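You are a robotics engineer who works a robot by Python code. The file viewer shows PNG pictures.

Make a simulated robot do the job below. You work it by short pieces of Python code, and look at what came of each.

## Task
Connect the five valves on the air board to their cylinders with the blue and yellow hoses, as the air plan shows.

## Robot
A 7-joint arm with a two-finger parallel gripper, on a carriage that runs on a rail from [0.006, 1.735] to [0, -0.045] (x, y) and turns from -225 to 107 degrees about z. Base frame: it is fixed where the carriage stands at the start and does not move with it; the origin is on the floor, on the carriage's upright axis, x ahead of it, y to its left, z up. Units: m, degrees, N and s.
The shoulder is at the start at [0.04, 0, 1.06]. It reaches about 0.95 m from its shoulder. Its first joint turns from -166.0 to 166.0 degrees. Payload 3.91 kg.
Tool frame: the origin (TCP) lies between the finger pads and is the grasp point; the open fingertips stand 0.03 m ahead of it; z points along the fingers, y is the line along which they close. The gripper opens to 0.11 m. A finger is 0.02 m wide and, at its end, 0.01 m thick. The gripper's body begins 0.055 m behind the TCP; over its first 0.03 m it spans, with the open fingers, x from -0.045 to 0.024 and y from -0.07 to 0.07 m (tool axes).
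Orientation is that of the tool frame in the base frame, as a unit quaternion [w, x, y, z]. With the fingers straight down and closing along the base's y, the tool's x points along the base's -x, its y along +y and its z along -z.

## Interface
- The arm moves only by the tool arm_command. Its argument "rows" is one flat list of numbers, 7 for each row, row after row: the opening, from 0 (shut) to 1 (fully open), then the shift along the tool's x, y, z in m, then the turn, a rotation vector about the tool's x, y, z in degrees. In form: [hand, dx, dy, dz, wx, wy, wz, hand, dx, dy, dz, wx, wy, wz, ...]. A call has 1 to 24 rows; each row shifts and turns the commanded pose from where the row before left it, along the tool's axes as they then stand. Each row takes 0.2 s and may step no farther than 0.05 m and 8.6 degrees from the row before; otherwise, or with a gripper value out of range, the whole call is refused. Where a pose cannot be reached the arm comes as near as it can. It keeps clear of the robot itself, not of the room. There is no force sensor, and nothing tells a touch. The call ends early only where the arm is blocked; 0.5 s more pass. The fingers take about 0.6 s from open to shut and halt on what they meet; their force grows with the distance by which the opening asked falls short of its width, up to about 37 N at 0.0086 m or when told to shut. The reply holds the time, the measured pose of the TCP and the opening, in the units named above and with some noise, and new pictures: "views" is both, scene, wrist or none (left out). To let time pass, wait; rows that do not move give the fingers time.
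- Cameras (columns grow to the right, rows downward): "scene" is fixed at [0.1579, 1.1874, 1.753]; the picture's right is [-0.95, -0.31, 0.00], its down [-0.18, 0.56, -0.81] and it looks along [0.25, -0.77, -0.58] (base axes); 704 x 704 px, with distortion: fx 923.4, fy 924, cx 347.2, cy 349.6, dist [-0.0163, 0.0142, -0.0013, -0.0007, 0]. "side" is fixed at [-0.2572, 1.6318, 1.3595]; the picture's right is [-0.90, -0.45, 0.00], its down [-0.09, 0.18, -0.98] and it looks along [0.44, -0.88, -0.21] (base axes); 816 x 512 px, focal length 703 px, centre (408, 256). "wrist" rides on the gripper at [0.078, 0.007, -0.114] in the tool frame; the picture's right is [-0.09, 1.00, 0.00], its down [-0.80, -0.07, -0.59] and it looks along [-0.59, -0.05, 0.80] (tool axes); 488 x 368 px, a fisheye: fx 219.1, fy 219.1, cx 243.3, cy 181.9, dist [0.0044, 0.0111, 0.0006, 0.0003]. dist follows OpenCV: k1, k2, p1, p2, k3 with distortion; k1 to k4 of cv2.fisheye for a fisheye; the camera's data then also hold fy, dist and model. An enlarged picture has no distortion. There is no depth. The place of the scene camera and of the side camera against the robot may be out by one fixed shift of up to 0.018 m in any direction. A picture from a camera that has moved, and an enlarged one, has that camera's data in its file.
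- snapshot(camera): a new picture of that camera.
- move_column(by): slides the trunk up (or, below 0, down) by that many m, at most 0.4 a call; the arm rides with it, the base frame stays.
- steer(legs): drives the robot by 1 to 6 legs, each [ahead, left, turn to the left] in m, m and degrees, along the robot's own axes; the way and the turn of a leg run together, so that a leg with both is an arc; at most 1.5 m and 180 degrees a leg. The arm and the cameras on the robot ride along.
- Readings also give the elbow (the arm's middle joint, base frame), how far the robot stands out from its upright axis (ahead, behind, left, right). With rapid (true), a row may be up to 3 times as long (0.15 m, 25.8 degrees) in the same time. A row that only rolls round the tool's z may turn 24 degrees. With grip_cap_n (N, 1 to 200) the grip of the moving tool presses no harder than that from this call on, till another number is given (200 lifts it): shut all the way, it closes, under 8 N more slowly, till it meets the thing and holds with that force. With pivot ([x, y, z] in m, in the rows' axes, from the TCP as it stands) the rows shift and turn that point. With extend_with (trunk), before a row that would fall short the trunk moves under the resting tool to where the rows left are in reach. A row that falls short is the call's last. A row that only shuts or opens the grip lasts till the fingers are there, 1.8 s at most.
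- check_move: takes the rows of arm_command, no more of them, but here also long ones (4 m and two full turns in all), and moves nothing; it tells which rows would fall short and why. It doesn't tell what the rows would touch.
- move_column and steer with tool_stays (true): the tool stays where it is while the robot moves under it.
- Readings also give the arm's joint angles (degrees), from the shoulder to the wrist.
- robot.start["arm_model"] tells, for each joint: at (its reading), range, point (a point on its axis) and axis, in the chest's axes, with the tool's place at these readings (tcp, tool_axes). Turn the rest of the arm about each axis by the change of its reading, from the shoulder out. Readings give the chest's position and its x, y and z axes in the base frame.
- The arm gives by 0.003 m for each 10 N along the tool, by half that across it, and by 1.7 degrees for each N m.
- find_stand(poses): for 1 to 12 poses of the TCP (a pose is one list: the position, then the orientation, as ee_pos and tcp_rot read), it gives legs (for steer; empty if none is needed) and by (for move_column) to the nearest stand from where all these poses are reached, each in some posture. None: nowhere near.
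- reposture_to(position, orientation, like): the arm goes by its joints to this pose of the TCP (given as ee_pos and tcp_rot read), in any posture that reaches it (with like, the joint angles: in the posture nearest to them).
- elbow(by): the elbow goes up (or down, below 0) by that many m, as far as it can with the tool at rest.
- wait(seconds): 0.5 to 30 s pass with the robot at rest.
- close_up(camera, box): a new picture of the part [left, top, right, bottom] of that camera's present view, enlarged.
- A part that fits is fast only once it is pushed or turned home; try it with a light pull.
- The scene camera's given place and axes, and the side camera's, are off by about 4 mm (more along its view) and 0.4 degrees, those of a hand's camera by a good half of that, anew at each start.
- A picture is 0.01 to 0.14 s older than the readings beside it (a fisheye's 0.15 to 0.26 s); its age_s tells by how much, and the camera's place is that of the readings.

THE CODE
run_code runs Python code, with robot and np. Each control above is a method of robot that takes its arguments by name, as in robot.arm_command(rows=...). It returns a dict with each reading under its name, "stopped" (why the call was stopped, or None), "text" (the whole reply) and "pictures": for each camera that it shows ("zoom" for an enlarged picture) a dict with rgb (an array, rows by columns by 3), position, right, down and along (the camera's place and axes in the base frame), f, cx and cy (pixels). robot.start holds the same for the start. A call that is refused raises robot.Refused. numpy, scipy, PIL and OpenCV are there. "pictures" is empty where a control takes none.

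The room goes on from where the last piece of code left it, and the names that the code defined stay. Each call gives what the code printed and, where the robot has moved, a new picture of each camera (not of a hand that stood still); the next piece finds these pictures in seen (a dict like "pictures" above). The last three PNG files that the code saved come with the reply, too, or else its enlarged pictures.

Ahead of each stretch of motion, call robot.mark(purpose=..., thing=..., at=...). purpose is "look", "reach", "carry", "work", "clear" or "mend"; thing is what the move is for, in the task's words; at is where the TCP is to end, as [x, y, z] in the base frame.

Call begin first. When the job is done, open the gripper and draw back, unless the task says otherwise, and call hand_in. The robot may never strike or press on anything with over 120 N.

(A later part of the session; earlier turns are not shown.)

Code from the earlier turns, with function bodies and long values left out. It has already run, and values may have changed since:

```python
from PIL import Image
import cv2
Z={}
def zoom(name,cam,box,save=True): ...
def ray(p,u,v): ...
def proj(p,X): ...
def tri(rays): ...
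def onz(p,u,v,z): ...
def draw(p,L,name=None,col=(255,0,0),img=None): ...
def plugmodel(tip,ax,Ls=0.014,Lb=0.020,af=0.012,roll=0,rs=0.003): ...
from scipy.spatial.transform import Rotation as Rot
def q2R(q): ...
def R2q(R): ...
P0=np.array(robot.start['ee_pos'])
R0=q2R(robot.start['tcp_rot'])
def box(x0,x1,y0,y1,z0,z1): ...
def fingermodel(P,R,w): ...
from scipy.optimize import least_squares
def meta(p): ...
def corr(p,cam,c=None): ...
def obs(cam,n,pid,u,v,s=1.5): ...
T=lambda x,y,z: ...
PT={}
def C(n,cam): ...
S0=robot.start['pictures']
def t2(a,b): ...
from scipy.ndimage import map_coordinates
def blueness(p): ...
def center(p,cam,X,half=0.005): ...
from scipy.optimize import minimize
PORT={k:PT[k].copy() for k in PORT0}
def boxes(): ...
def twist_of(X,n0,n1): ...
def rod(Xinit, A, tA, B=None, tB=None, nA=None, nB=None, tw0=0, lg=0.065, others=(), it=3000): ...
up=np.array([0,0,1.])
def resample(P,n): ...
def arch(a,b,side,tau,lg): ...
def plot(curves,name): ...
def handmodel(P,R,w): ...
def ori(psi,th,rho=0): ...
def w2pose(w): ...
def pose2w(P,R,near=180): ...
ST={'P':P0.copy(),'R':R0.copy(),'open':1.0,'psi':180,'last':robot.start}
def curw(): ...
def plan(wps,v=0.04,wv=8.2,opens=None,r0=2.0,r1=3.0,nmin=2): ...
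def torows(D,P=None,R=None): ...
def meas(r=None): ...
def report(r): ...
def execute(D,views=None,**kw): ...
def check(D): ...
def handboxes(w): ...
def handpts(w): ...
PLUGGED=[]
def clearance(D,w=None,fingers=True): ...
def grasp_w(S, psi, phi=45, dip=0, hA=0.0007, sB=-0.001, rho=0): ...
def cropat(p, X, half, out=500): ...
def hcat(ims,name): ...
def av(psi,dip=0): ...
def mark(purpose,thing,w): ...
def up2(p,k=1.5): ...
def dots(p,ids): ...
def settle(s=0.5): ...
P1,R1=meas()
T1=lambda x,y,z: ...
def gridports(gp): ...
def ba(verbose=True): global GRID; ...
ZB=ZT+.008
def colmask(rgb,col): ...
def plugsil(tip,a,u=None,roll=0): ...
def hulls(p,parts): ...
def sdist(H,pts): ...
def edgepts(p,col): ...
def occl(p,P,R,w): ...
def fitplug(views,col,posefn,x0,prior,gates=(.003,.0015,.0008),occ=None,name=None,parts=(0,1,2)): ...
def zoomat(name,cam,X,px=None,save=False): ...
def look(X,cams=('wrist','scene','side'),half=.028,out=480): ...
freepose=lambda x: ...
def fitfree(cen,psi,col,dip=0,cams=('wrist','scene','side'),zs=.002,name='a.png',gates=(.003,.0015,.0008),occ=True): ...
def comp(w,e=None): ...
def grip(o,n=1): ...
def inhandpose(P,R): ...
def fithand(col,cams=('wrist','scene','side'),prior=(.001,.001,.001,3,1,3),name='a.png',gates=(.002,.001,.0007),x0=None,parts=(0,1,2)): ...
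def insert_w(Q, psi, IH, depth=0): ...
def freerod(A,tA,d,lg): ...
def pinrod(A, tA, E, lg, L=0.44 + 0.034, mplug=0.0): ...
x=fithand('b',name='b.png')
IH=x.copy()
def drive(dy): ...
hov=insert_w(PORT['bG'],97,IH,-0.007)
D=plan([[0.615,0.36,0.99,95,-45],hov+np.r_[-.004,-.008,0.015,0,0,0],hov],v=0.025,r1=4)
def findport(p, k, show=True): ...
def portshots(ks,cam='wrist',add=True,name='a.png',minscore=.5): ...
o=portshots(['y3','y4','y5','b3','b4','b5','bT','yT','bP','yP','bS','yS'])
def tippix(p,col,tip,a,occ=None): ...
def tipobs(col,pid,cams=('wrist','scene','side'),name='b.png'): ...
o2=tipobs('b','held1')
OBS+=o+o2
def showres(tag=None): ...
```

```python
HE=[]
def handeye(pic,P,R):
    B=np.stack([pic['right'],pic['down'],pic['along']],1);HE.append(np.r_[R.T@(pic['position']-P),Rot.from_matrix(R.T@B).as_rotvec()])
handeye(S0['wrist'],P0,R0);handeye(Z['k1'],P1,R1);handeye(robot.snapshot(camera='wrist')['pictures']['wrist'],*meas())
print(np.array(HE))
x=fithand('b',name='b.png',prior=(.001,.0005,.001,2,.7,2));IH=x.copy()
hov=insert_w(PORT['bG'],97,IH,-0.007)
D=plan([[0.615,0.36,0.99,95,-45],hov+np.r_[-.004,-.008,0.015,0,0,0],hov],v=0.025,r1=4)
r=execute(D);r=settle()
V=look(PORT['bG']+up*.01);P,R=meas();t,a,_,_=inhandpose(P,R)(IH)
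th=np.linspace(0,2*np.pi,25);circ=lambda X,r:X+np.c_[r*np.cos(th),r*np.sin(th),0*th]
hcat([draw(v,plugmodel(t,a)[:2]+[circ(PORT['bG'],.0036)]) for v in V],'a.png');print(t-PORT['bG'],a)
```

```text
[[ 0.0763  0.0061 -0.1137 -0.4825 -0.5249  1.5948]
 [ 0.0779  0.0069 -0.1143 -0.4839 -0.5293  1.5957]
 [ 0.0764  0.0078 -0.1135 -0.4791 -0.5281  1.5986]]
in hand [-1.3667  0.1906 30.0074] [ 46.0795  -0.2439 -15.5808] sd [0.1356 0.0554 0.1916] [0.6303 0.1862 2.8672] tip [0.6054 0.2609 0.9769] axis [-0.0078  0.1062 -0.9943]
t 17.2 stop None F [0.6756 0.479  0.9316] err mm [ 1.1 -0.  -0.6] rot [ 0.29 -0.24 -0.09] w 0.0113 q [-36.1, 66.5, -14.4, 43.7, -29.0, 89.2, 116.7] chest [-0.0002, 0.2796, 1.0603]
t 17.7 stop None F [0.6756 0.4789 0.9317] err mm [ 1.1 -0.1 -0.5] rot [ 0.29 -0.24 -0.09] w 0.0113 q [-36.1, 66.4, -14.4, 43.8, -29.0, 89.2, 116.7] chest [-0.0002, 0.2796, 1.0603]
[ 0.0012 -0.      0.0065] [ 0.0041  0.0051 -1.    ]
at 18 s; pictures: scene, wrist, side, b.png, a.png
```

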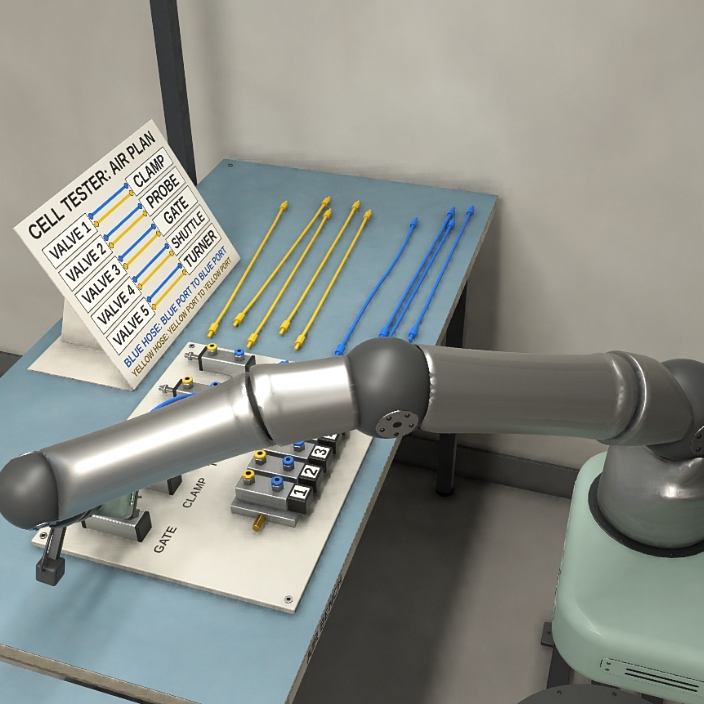

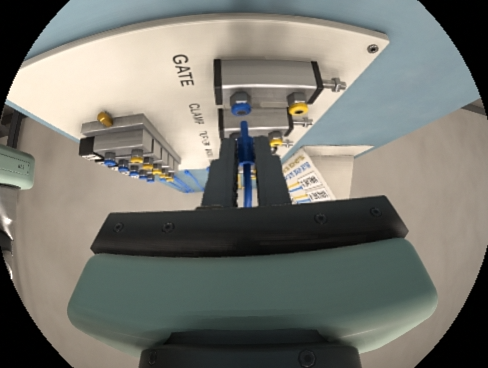

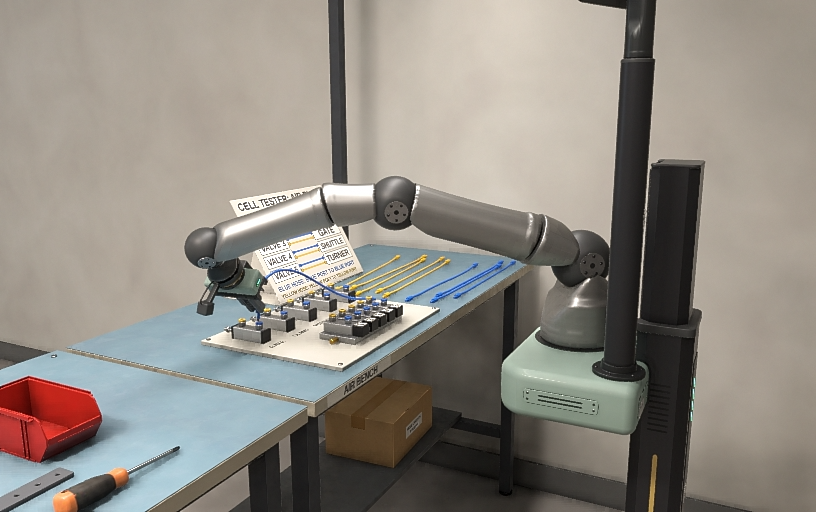

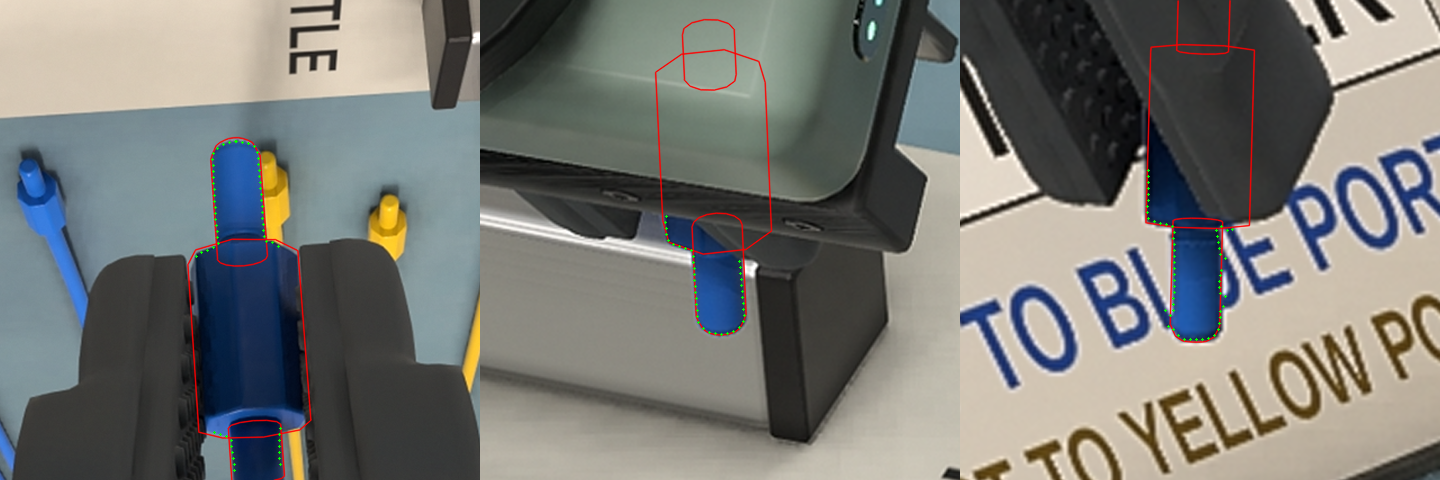

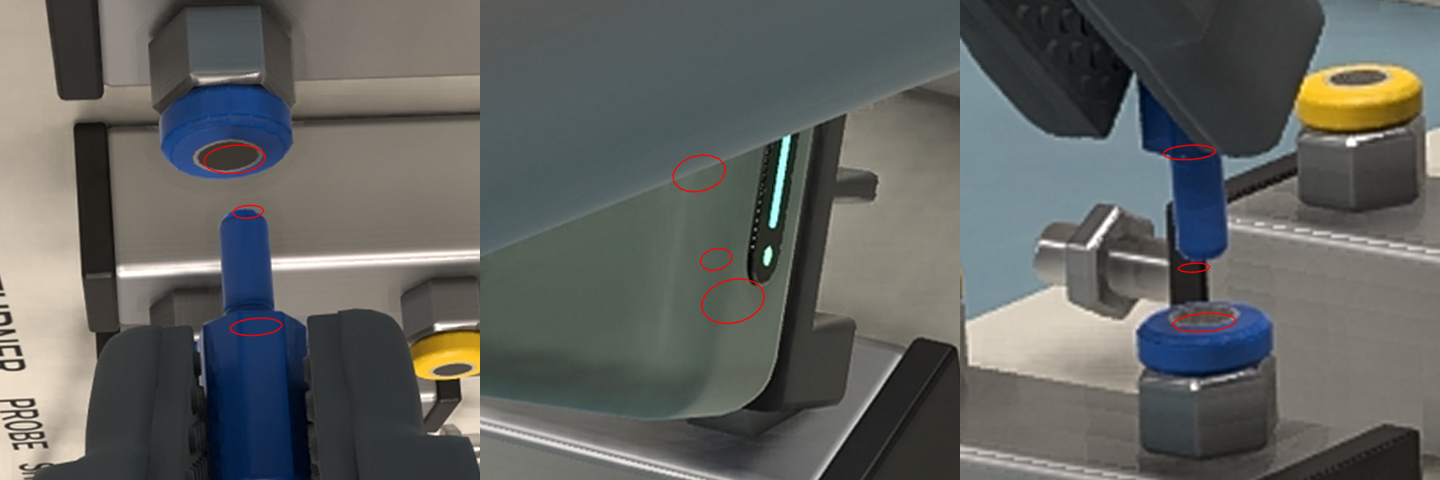

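```python
def align(k,cams=('wrist','side'),name='a.png',prior=.004):
    P,R=meas();t,a,_,_=inhandpose(P,R)(IH);A_=[];b_=[];ims=[];rec=[]
    for c in cams:
        p=zoomat('t',c,PORT[k]+up*.008);uvp,dp,s,imp=findport(p,k)
        q=cropat(p,t-a*.004,.012,240);uv,d,bias,im=tippix(q,k[0],t,a,(P,R,ST['last']['width']));kk=q['f']/p['f'];uvt=np.array([(uv[0]-q['cx'])/kk+p['cx'],(uv[1]-q['cy'])/kk+p['cy']])
        J=np.stack([(proj(p,t+e*1e-4)[0]-proj(p,t)[0])/1e-4 for e in np.eye(3)],1)
        pred=proj(p,PORT[k])[0]-proj(p,t)[0];sg=(.00012 if c=='wrist' else .00018)*p['f']/np.linalg.norm(t-p['position'])
        Wt=np.diag([1,.5])/sg
        A_.append(Wt@J);b_.append(Wt@(uvp-uvt-pred));ims.append(np.vstack([imp,im]));print(c,'port',dp.round(2),'%.2f'%s,'tip',d.round(2),'%.2f'%bias)
        rec+=[(c,meta(Z['t']),k,uvp,1.5 if c=='wrist' else .8),(c,meta(Z['t']),'held_%s_%d'%(k,ST['last']['time_s']),uvt,2 if c=='wrist' else .8)]
    A_=np.vstack(A_+[np.eye(3)/prior]);b_=np.concatenate(b_+[np.zeros(3)]);e=np.linalg.lstsq(A_,b_,rcond=None)[0]
    Image.fromarray(cv2.resize(np.hstack(ims),None,fx=1.5,fy=1.5,interpolation=cv2.INTER_CUBIC)).save(name)
    print('predicted port-tip',(PORT[k]-t)*1000,'measured',(PORT[k]-t+e)*1000,'sd',np.sqrt(np.diag(np.linalg.inv(A_.T@A_)))*1000,'res',(A_@e-b_)[:-3].round(1),'axis',a)
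    return PORT[k]-t+e,rec
e,rec=align('bG')
pw=robot.snapshot(camera='wrist')['pictures']['wrist'];handeye(pw,*meas());print(HE[-1])
o=portshots(['yG','bG','y1','b1','yC'],name='b.png')
```

```text
wrist port [-0.81 -0.44] 0.75 tip [-0.7   0.01] -0.30
side port [-1.2   0.13] 0.44 tip [ 0.98 -1.21] -0.19
predicted port-tip [-1.1544  0.0262 -6.5238] measured [-1.5756  3.7756 -5.7829] sd [0.1343 0.3408 0.2445] res [ 0.1 -1.8  0.4 -2.8] axis [ 0.0041  0.0051 -1.    ]
[ 0.0769  0.0068 -0.1136 -0.4813 -0.5288  1.5943]
yG off mm [-0.64 -0.5 ] score 0.80 | bG off mm [-0.77 -0.43] score 0.74 | y1 off mm [-0.79 -1.01] score 0.54 | b1 off mm [-1.   -1.07] score 0.54 | yC off mm [-0.78 -0.58] score 0.66 |
at 18 s; pictures: a.png, b.png
```

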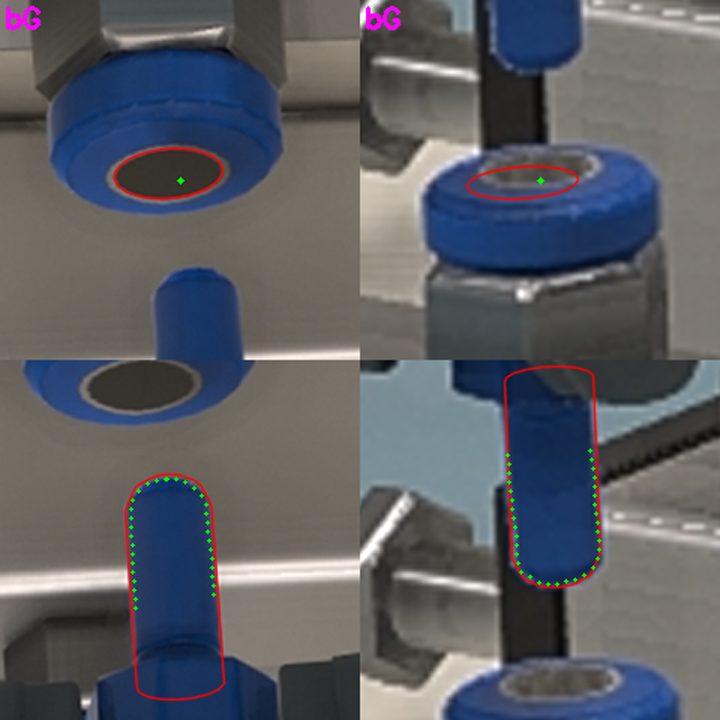

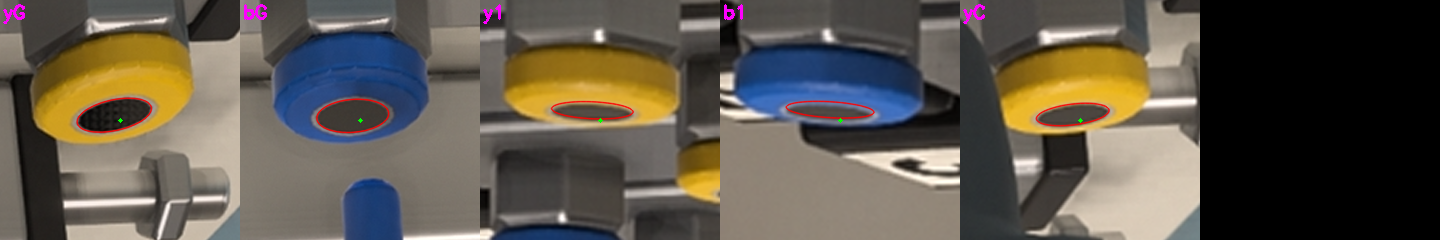

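```python
def findport(p,k):
    X=PORT[k];q=cropat(p,X-up*.002,0.014,280);E=edgepts(q,k[0]);kk=np.linalg.norm(X-q['position'])/q['f']
    th=np.linspace(0,2*np.pi,40,endpoint=False);ring=lambda r,dz=0:X+np.c_[r*np.cos(th),r*np.sin(th),0*th+dz]
    H=hulls(q,[np.vstack([ring(.0058,-.0001),ring(.0072,-.0007),ring(.0079,-.0017),ring(.0079,-.0040),ring(.0074,-.0047)])]);Hh=hulls(q,[ring(.0041)])
    G=np.array([[a,b] for a in range(-32,33,4) for b in range(-32,33,4)],float)
    dist=lambda d,e:np.stack([sdist(H,e-d),sdist(Hh,e-d)],1)
    d=G[np.argmax([np.exp(-(np.abs(dist(g_,E[::3])).min(1)*kk/.0005)**2).sum() for g_ in G])]
    for gate in (.001,.0006):
        dd=np.abs(dist(d,E))*kk;e0=E[(dd[:,0]<gate)&(dd[:,0]<dd[:,1])];e1=E[(dd[:,1]<gate)&(dd[:,1]<=dd[:,0])]
        s=least_squares(lambda x:np.r_[(sdist(H,e0-x[:2])-x[2])*kk/.0002,(sdist(Hh,e1-x[:2])-x[3])*kk/.0002,x[2:]*kk/.0001],np.r_[d,0,0],loss='cauchy');d=s.x[:2]
    im=q['rgb'].copy()
    for h_ in H+Hh: cv2.polylines(im,[np.round((h_+d)*16).astype(np.int32)],True,(255,0,0),1,cv2.LINE_AA,4)
    for e_ in np.vstack([e0,e1])[::3]: cv2.circle(im,tuple(np.round(e_).astype(int)),1,(0,255,0),-1)
    cv2.putText(im,k,(3,18),0,.6,(255,0,255),2)
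    return proj(p,X)[0]+d*p['f']/q['f'],d*0.1,(len(e0)+len(e1))/300,im[20:260,20:260]
e,rec=align('bG',name='b.png')
assert np.linalg.norm(e[:2]-[-.0015,.0018])<.001
w=curw();w[:3]+=np.r_[e[:2],e[2]+0.002]
mark('work','blue hose plug into GATE blue port',insert_w(PORT['bG'],97,IH,.014))
r=execute(plan([w],v=.005,r0=1,r1=1));r=settle()
e,rec2=align('bG')
```

```text
wrist port [-0.82 -0.48] 0.93 tip [-0.69 -0.  ] -0.31
side port [-0.11 -0.5 ] 0.65 tip [ 0.97 -1.22] -0.18
predicted port-tip [-1.1544  0.0262 -6.5238] measured [-1.4427  2.003  -6.304 ] sd [0.1343 0.3408 0.2445] res [ 0.  -0.6  0.2 -1. ] axis [ 0.0041  0.0051 -1.    ]
t 18.3 stop None F [0.6739 0.4811 0.9291] err mm [0.8 0.1 1.2] rot [ 0.29 -0.24 -0.09] w 0.0113 q [-36.2, 66.9, -14.4, 43.5, -28.9, 89.2, 117.0] chest [-0.0002, 0.2796, 1.0603]
t 18.9 stop None F [0.6739 0.4811 0.9289] err mm [0.8 0.1 1. ] rot [ 0.29 -0.24 -0.09] w 0.0113 q [-36.2, 66.9, -14.4, 43.5, -28.9, 89.2, 117.0] chest [-0.0002, 0.2796, 1.0603]
wrist port [-0.05 -1.02] 0.83 tip [ 1.08 -2.24] -0.30
side port [-0.17 -0.5 ] 0.68 tip [-0.    0.23] -0.23
predicted port-tip [ 0.5456 -2.1738 -3.7238] measured [-0.7664 -0.4218 -1.9527] sd [0.1318 0.3361 0.2423] res [ 0.  -0.6  0.2 -0.9] axis [ 0.0041  0.0051 -1.    ]
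at 19 s; pictures: scene, wrist, side, b.png, a.png
```

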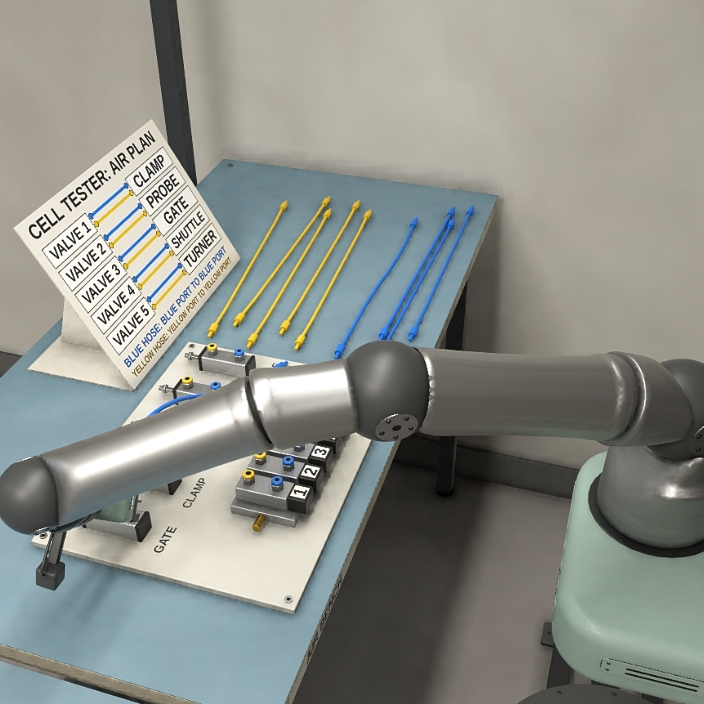

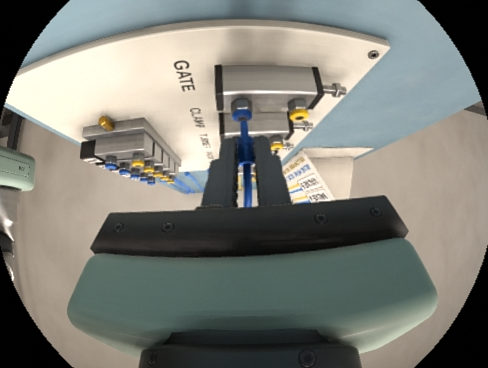

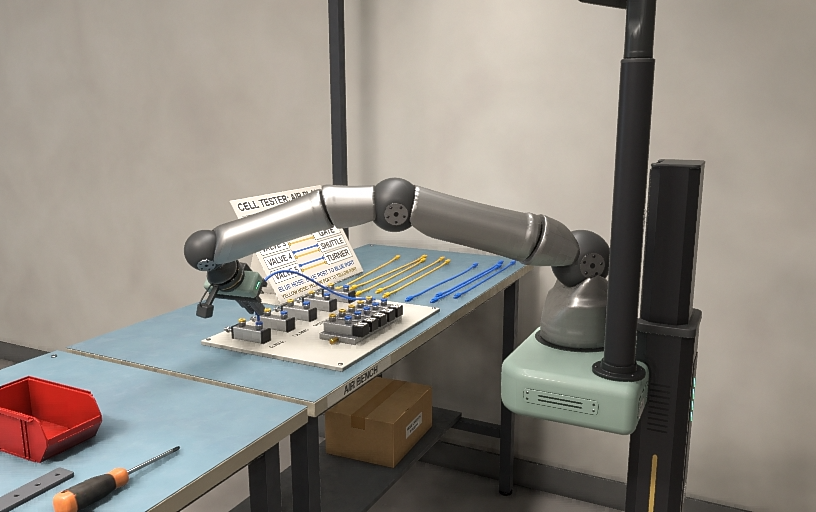

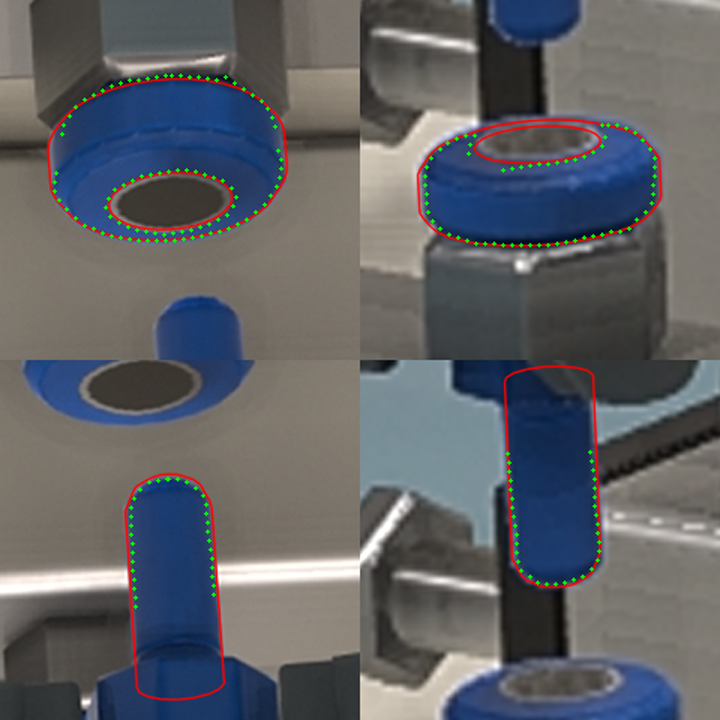

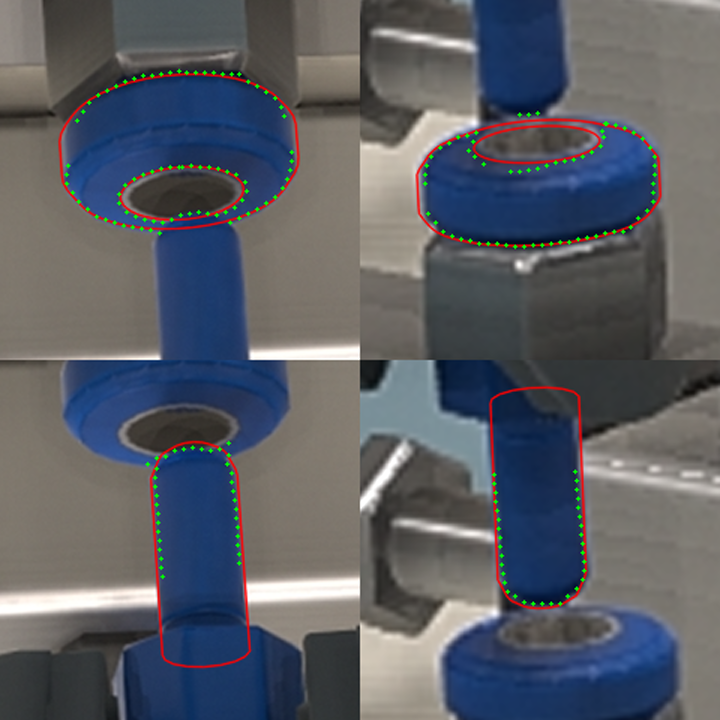

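```python
w0=curw();w0[:2]+=e[:2];h0=-e[2]
wa=w0.copy();wa[2]-=0.001
wb=w0.copy();wb[2]-=h0+0.014
D=plan([wa,wb],v=.004,r0=1.5,r1=1.5);print(len(D))
r=execute(D);r=settle()
V=look(PORT['bG']+up*.008,('wrist','side'),out=640);hcat([v['rgb'] for v in V],'a.png')
```

```text
6
t 20.3 stop None F [0.6742 0.4808 0.9191] err mm [1.9 0.2 7.2] rot [-0.48 -0.18 -0.05] w 0.0113 q [-36.4, 68.0, -14.6, 43.5, -29.0, 88.8, 117.6] chest [-0.0009, 0.2794, 1.0606]
t 20.8 stop None F [0.6742 0.4808 0.919 ] err mm [1.9 0.2 7.1] rot [-0.52 -0.15  0.03] w 0.0113 q [-36.4, 68.0, -14.6, 43.4, -29.1, 88.8, 117.6] chest [-0.0008, 0.2794, 1.0605]
at 21 s; pictures: scene, wrist, side, a.png
```

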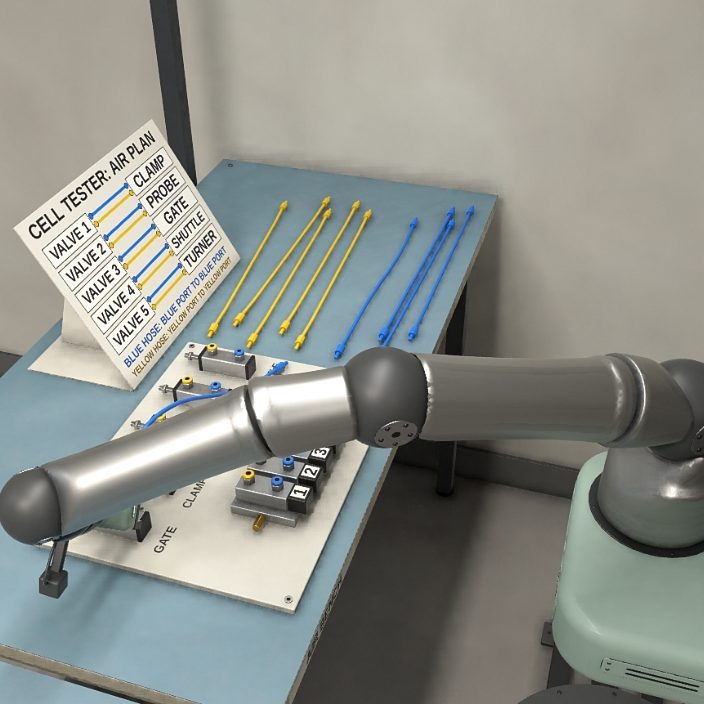

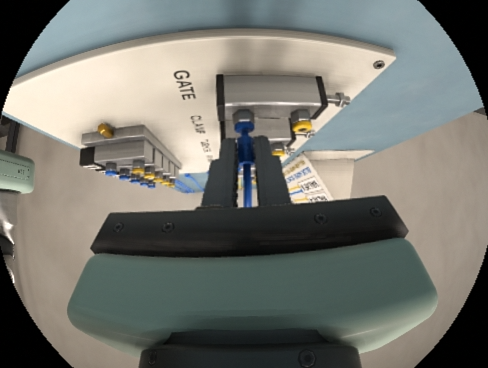

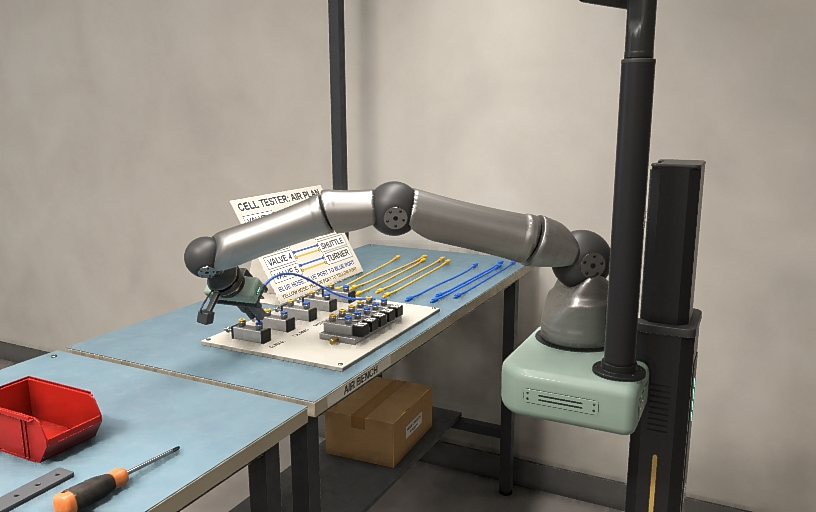

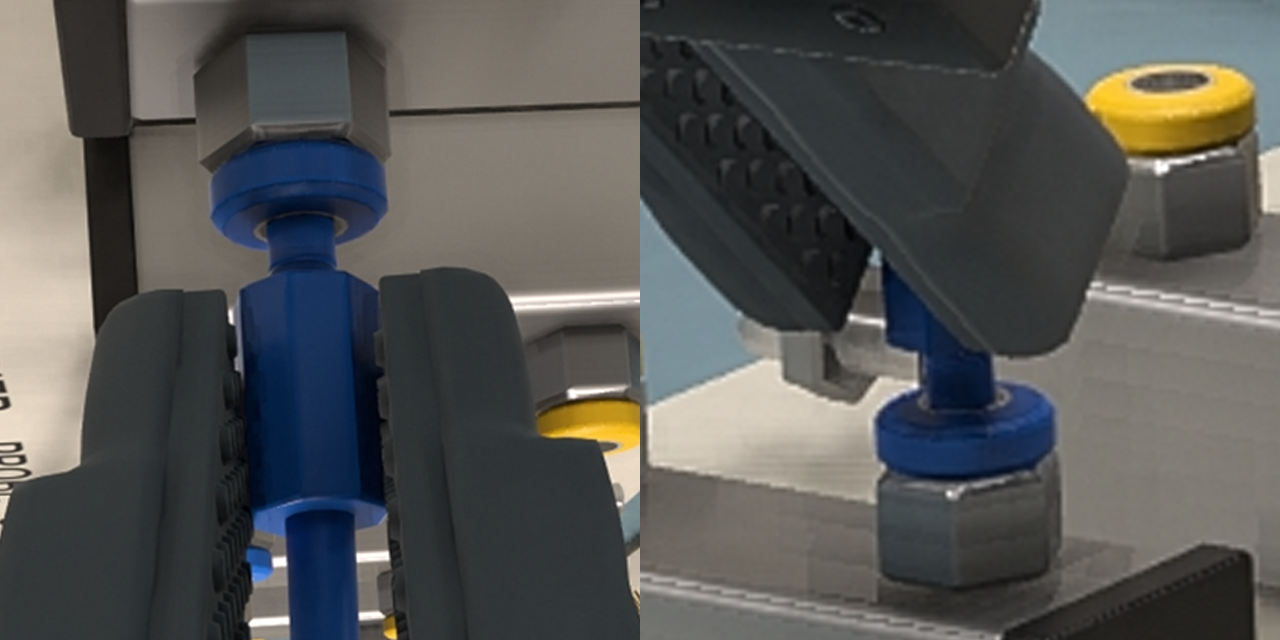

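```python
u=av(97)
wc=wb.copy();wc[:3]+=-up*0.004-u*0.0025
r=execute(plan([wc],v=.003,r0=1,r1=1));r=settle()
V=look(PORT['bG']+up*.008,('wrist','side'),out=640);hcat([v['rgb'] for v in V],'a.png')
```

```text
t 21.7 stop None F [0.6723 0.4808 0.913 ] err mm [-0.3  2.7  5.1] rot [-0.3  -0.22  0.23] w 0.0113 q [-36.5, 67.9, -14.6, 44.3, -29.0, 87.9, 117.9] chest [-0.0007, 0.2796, 1.0605]
t 22.2 stop None F [0.6723 0.4806 0.9128] err mm [-0.4  2.5  4.9] rot [-0.29 -0.28  0.09] w 0.011 q [-36.5, 67.9, -14.6, 44.3, -29.0, 87.8, 117.9] chest [-0.0007, 0.2795, 1.0605]
at 22 s; pictures: scene, wrist, side, a.png
```

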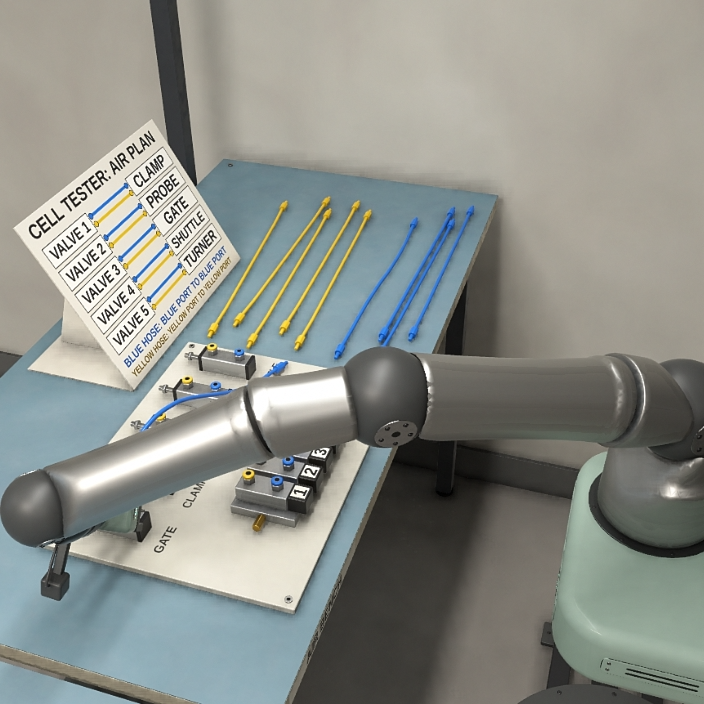

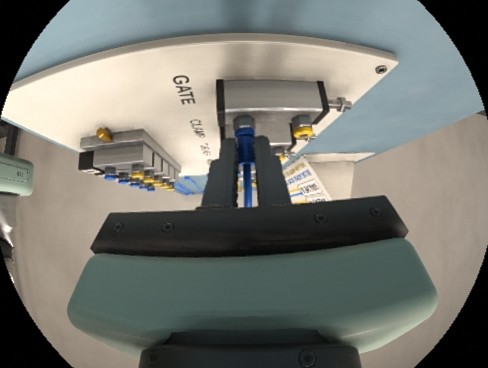

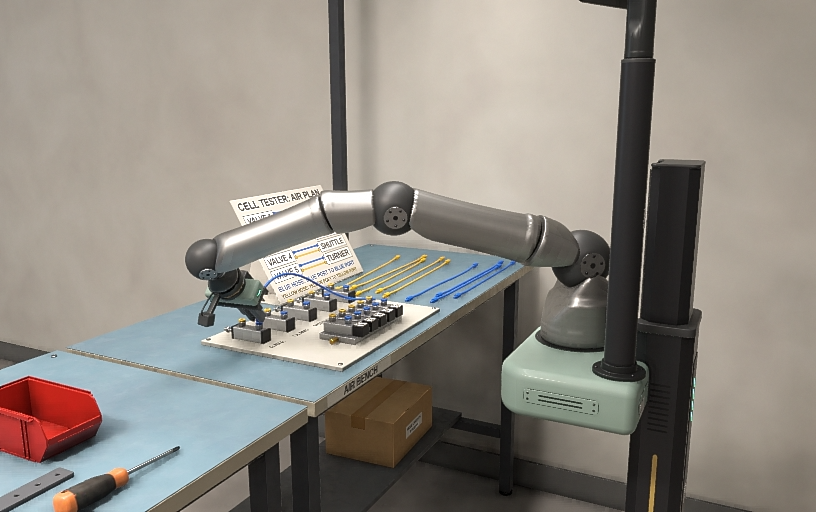

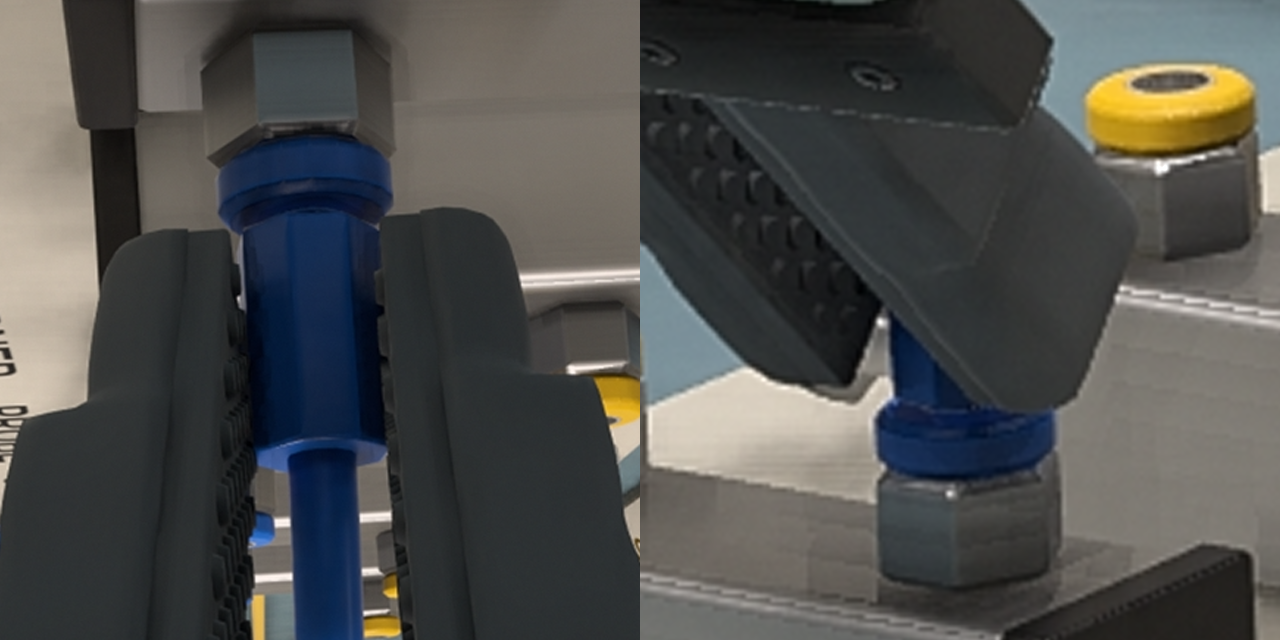

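```python
def seatshot(k,cams=('wrist','side'),out=480): return look(PORT[k]+up*.008,cams,half=.022,out=out)
V0=seatshot('bG')
wd=wb.copy();wd[:3]+=up*0.003+u*0.0008
r=execute(plan([wd],v=.004,r0=1,r1=1));r=settle()
V=seatshot('bG');hcat([v['rgb'] for v in [V0[0],V[0],V0[1],V[1]]],'a.png')
```

```text
t 23.0 stop None F [0.6724 0.4805 0.9127] err mm [ 0.2 -0.9 -2.2] rot [-0.07  0.22 -0.21] w 0.011 q [-36.3, 68.0, -14.5, 44.0, -28.7, 88.3, 117.6] chest [0.0013, 0.2801, 1.061]
t 23.5 stop None F [0.6724 0.4805 0.9128] err mm [ 0.2 -0.9 -2.1] rot [ 0.01  0.15 -0.17] w 0.011 q [-36.3, 67.9, -14.5, 44.0, -28.7, 88.2, 117.6] chest [0.0013, 0.2801, 1.0612]
at 24 s; pictures: scene, wrist, side, a.png
```

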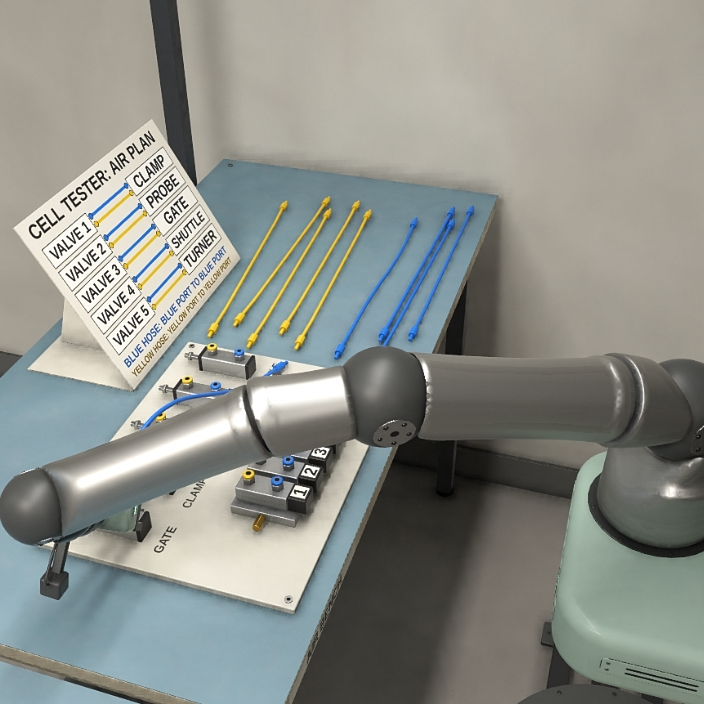

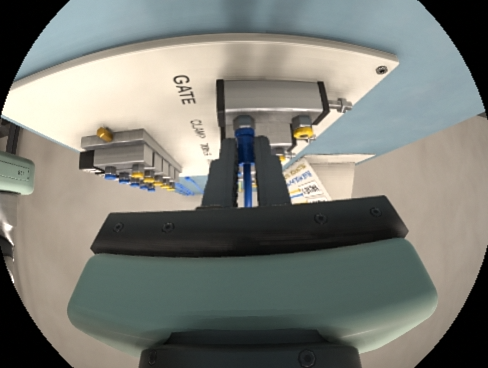

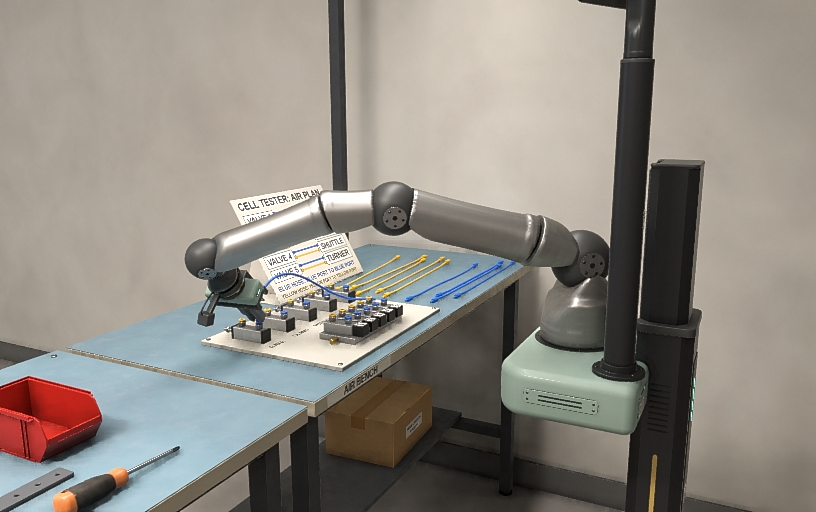

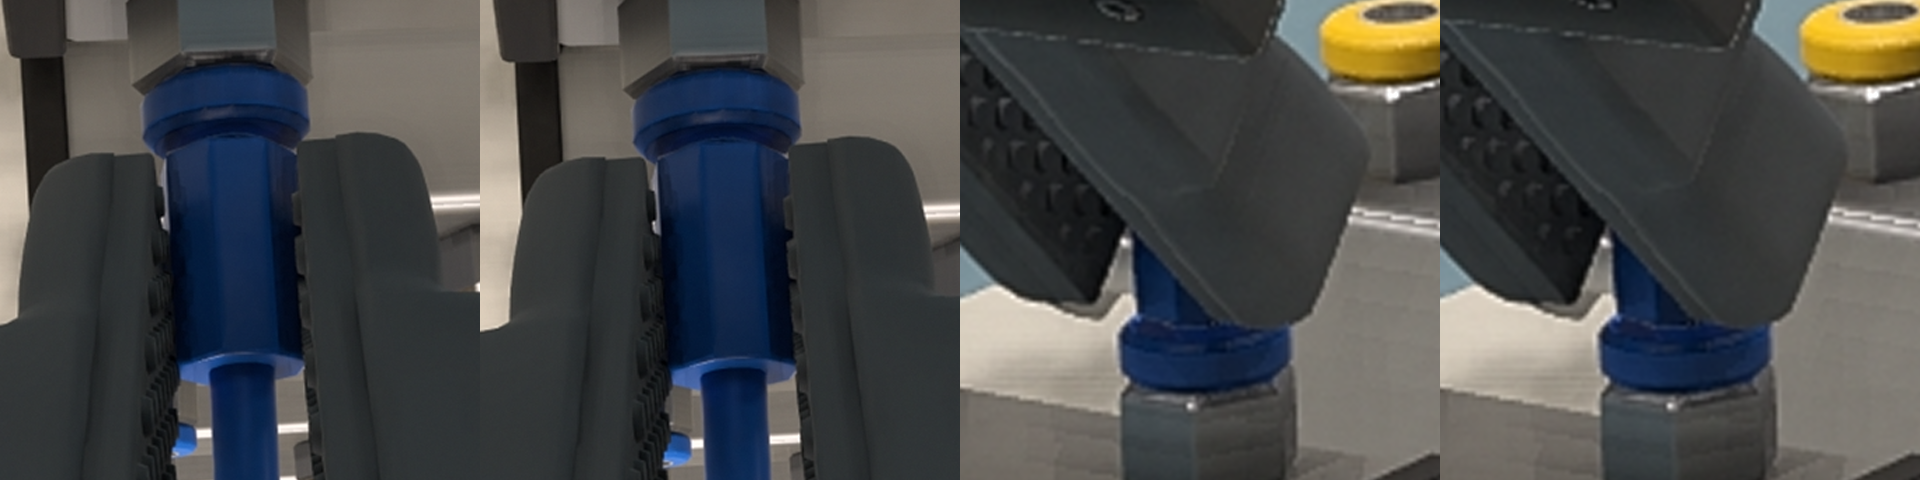

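```python
PLUGGED.append('bG');OBS+=rec
c0=onz(C(S0['scene'],'scene'),281,367,ZB+.008);print(c0)
V=look(c0,('scene','side'),half=.05,out=600);hcat([v['rgb'] for v in V],'a.png')
```

```text
[0.6144 0.1023 0.8658]
at 24 s; pictures: a.png
```

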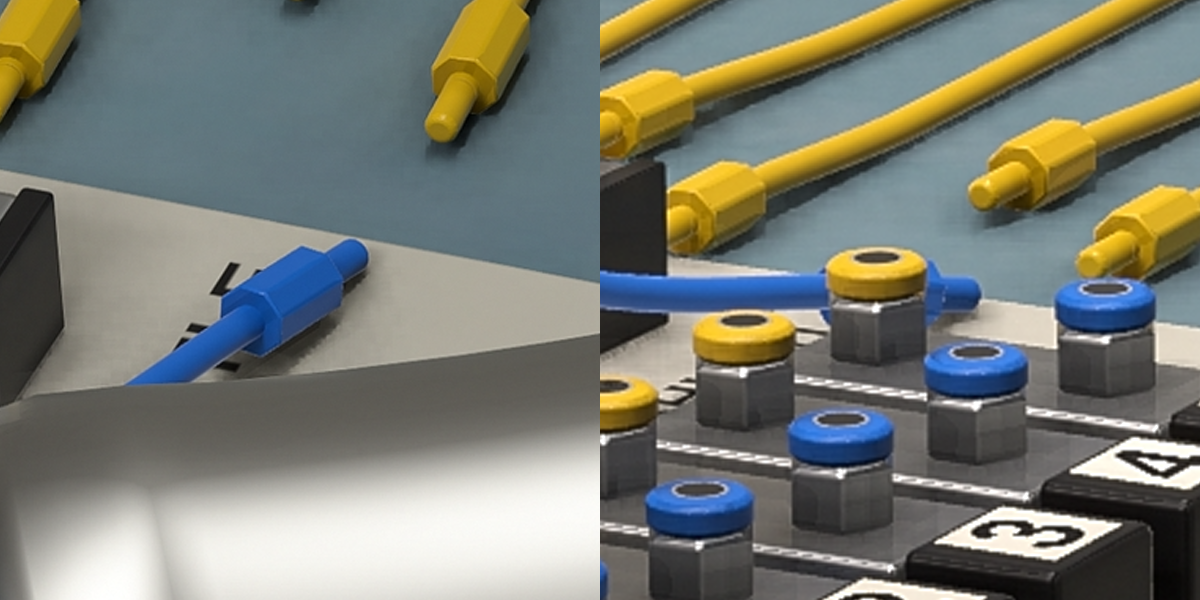

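```python
xF=fitfree([0.613,0.102,ZB+.0085],258,'b',dip=12,cams=('scene','side'),occ=False)
def grasp_from(xF,phi,zs,clear=0.0012,sB=-0.001,hmin=-0.0025):
    S=xF[:3]+av(xF[3],xF[4])*.010
    g=grasp_w(S,xF[3],phi,xF[4],hA=0,sB=sB);P,R=w2pose(g);zA=(P+R@np.array([-.01,0,.03]))[2]
    hA=max(hmin,(zs+clear-zA)/np.cos(np.radians(xF[4])));print('hA',round(hA*1000,1))
    return grasp_w(S,xF[3],phi,xF[4],hA=hA,sB=sB)
def backoff(w,d,upd=0): return np.array(w)+np.r_[-ori(*w[3:6])[:,2]*d+up*upd,0,0,0]
g=grasp_from(xF,45,ZB);print(g,clearance([np.r_[g,.2]]))
w=curw();pre=backoff(g,.012,.02)
wps=[backoff(w,.035),[0.665,0.50,1.02,115,-36],[0.64,0.40,1.09,175,-5],[0.62,0.19,1.0,238,25],pre]
ST['open']=0.2
D=plan(wps,v=.04,wv=8.4,r0=1.5,r1=2.5);ST['open']=0
print(len(D),check(D),clearance(D))
```

```text
plug centre [0.6165 0.1054 0.8676] psi,dip,roll [257.7303  12.0881   1.4171] sd [0.1522 0.2027 0.183 ] [0.4621 0.4139 1.9492]
hA -2.5
[  0.6162   0.1039   0.8658 257.7303  32.9119   0.    ] {'fingers': (2.5, 0), 'body': (29.2, 0), 'cam': (109.2, 0)}
26 every row is in reach {'fingers': (6.1, 0), 'body': (48.5, 25), 'cam': (91.9, 0)}
at 24 s; pictures: scene, wrist, side, a.png
```

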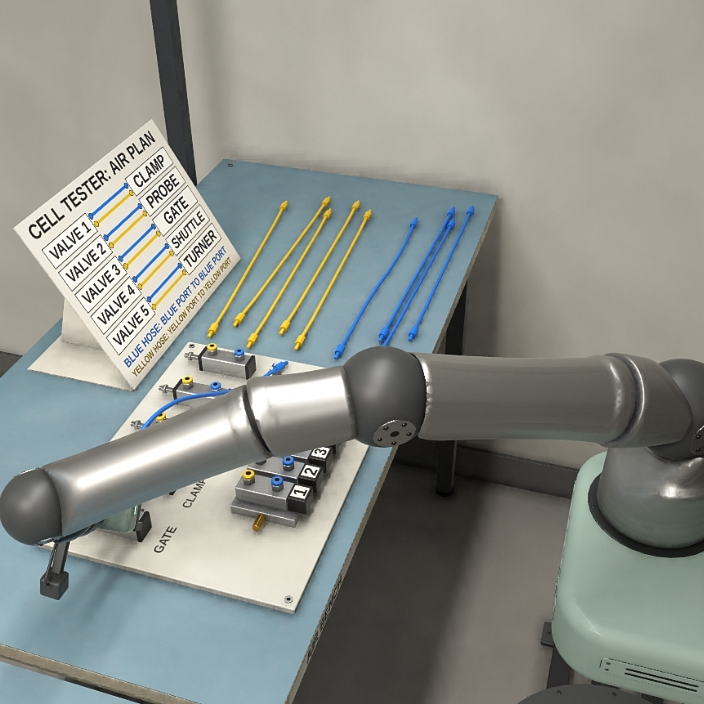

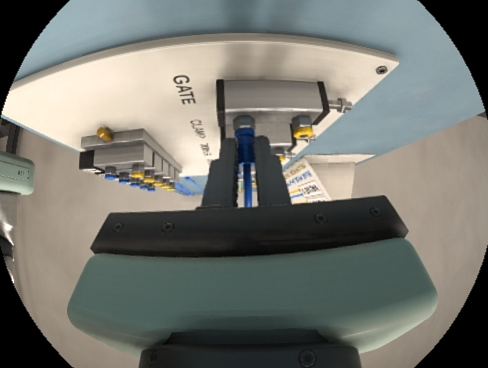

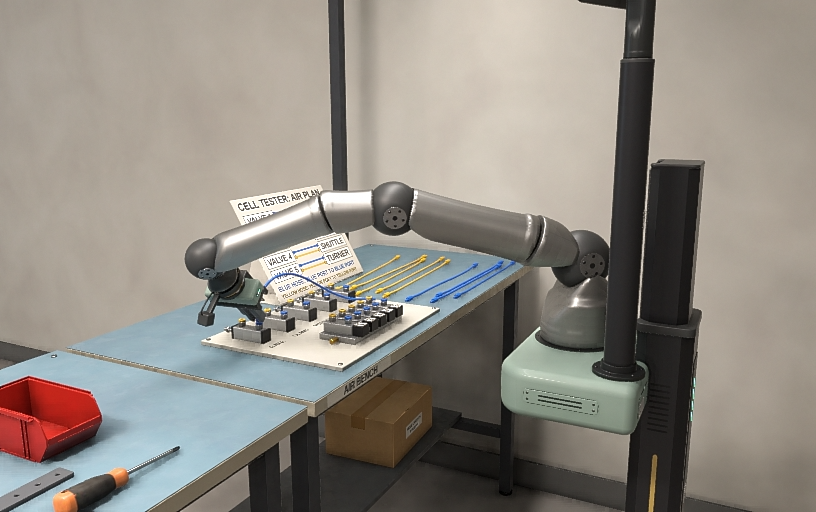

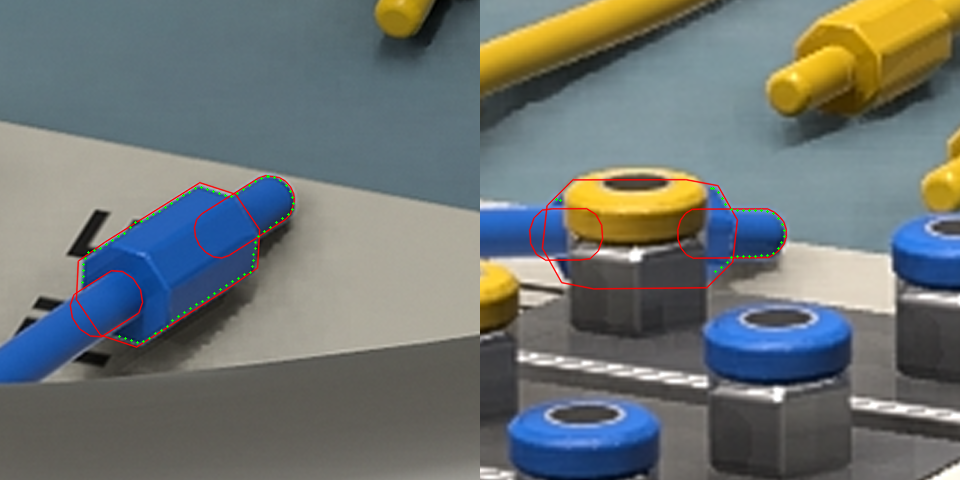

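```python
print({k:PT[k][2].round(4) for k in PT if k.startswith(('tip','far','screw'))})
ZT=0.8505;ZB=ZT+.0085;BX=boxes()
HOSES={}
def hoseclear(D,skip=()):
    best={}
    for j,d in enumerate(D):
        H,lab=handpts(max(0.012,d[6]*.11));P,R=w2pose(d[:6]);X=H@R.T+P
        for k,c in HOSES.items():
            if k in skip: continue
            c=resample(c,70)[0];dd=np.linalg.norm(X[:,None]-c,axis=2).min(1)-.003
            for nm,m in [('f',lab<4),('b',lab>=4)]:
                x=dd[m].min()
                if x<best.get(k+nm,(9,))[0]: best[k+nm]=(x,j)
    return {k:(round(float(v[0])*1000),v[1]) for k,v in best.items() if v[0]<.04}
HOSES['cur']=pinrod(PORT['bG']+up*.021,up,xF[:3]+av(xF[3],xF[4])*.024,.125,mplug=.03)
def release(d=.04,o=.2,upd=0.0,relax=None):
    w=curw() if relax is None else relax;b=backoff(w,d,upd);mark('clear','hose plug',b)
    o0=ST['open'];ST['open']=o;P_,R_=ST['P'],ST['R'];ST['P'],ST['R']=w2pose(w)
    D=plan([b],v=.025,r0=2,r1=1);ST['open']=o0;ST['P'],ST['R']=P_,R_
    return execute(np.vstack([np.r_[w,o],np.r_[w,o],D]))
r=release(relax=wb+np.r_[0,0,.001,0,0,0])
g=grasp_from(xF,45,ZB);pre=backoff(g,.012,.02)
D=plan([[0.662,0.50,1.02,115,-36],[0.64,0.40,1.08,175,-5],[0.62,0.19,1.0,238,25],pre],v=.04,wv=8.4,r0=1.5,r1=2.5)
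print(len(D),check(D),clearance(D),hoseclear(D))
```

```text
{'farB1': np.float64(0.855), 'farB4': np.float64(0.8549), 'screw': np.float64(0.8615), 'tipB1': np.float64(0.8556), 'tipB2': np.float64(0.856), 'tipB5': np.float64(0.856)}
t 25.3 stop None F [0.6697 0.5096 0.9408] err mm [1.  0.4 0.1] rot [ 0.01  0.15 -0.17] w 0.0219 q [-37.4, 69.7, -14.4, 35.7, -28.2, 94.9, 115.6] chest [0.0009, 0.2801, 1.0613]
hA -2.5
25 every row is in reach {'fingers': (15.7, 24), 'body': (48.5, 24), 'cam': (125.6, 0)} {'curf': (31, 0)}
at 25 s; pictures: scene, wrist, side
```

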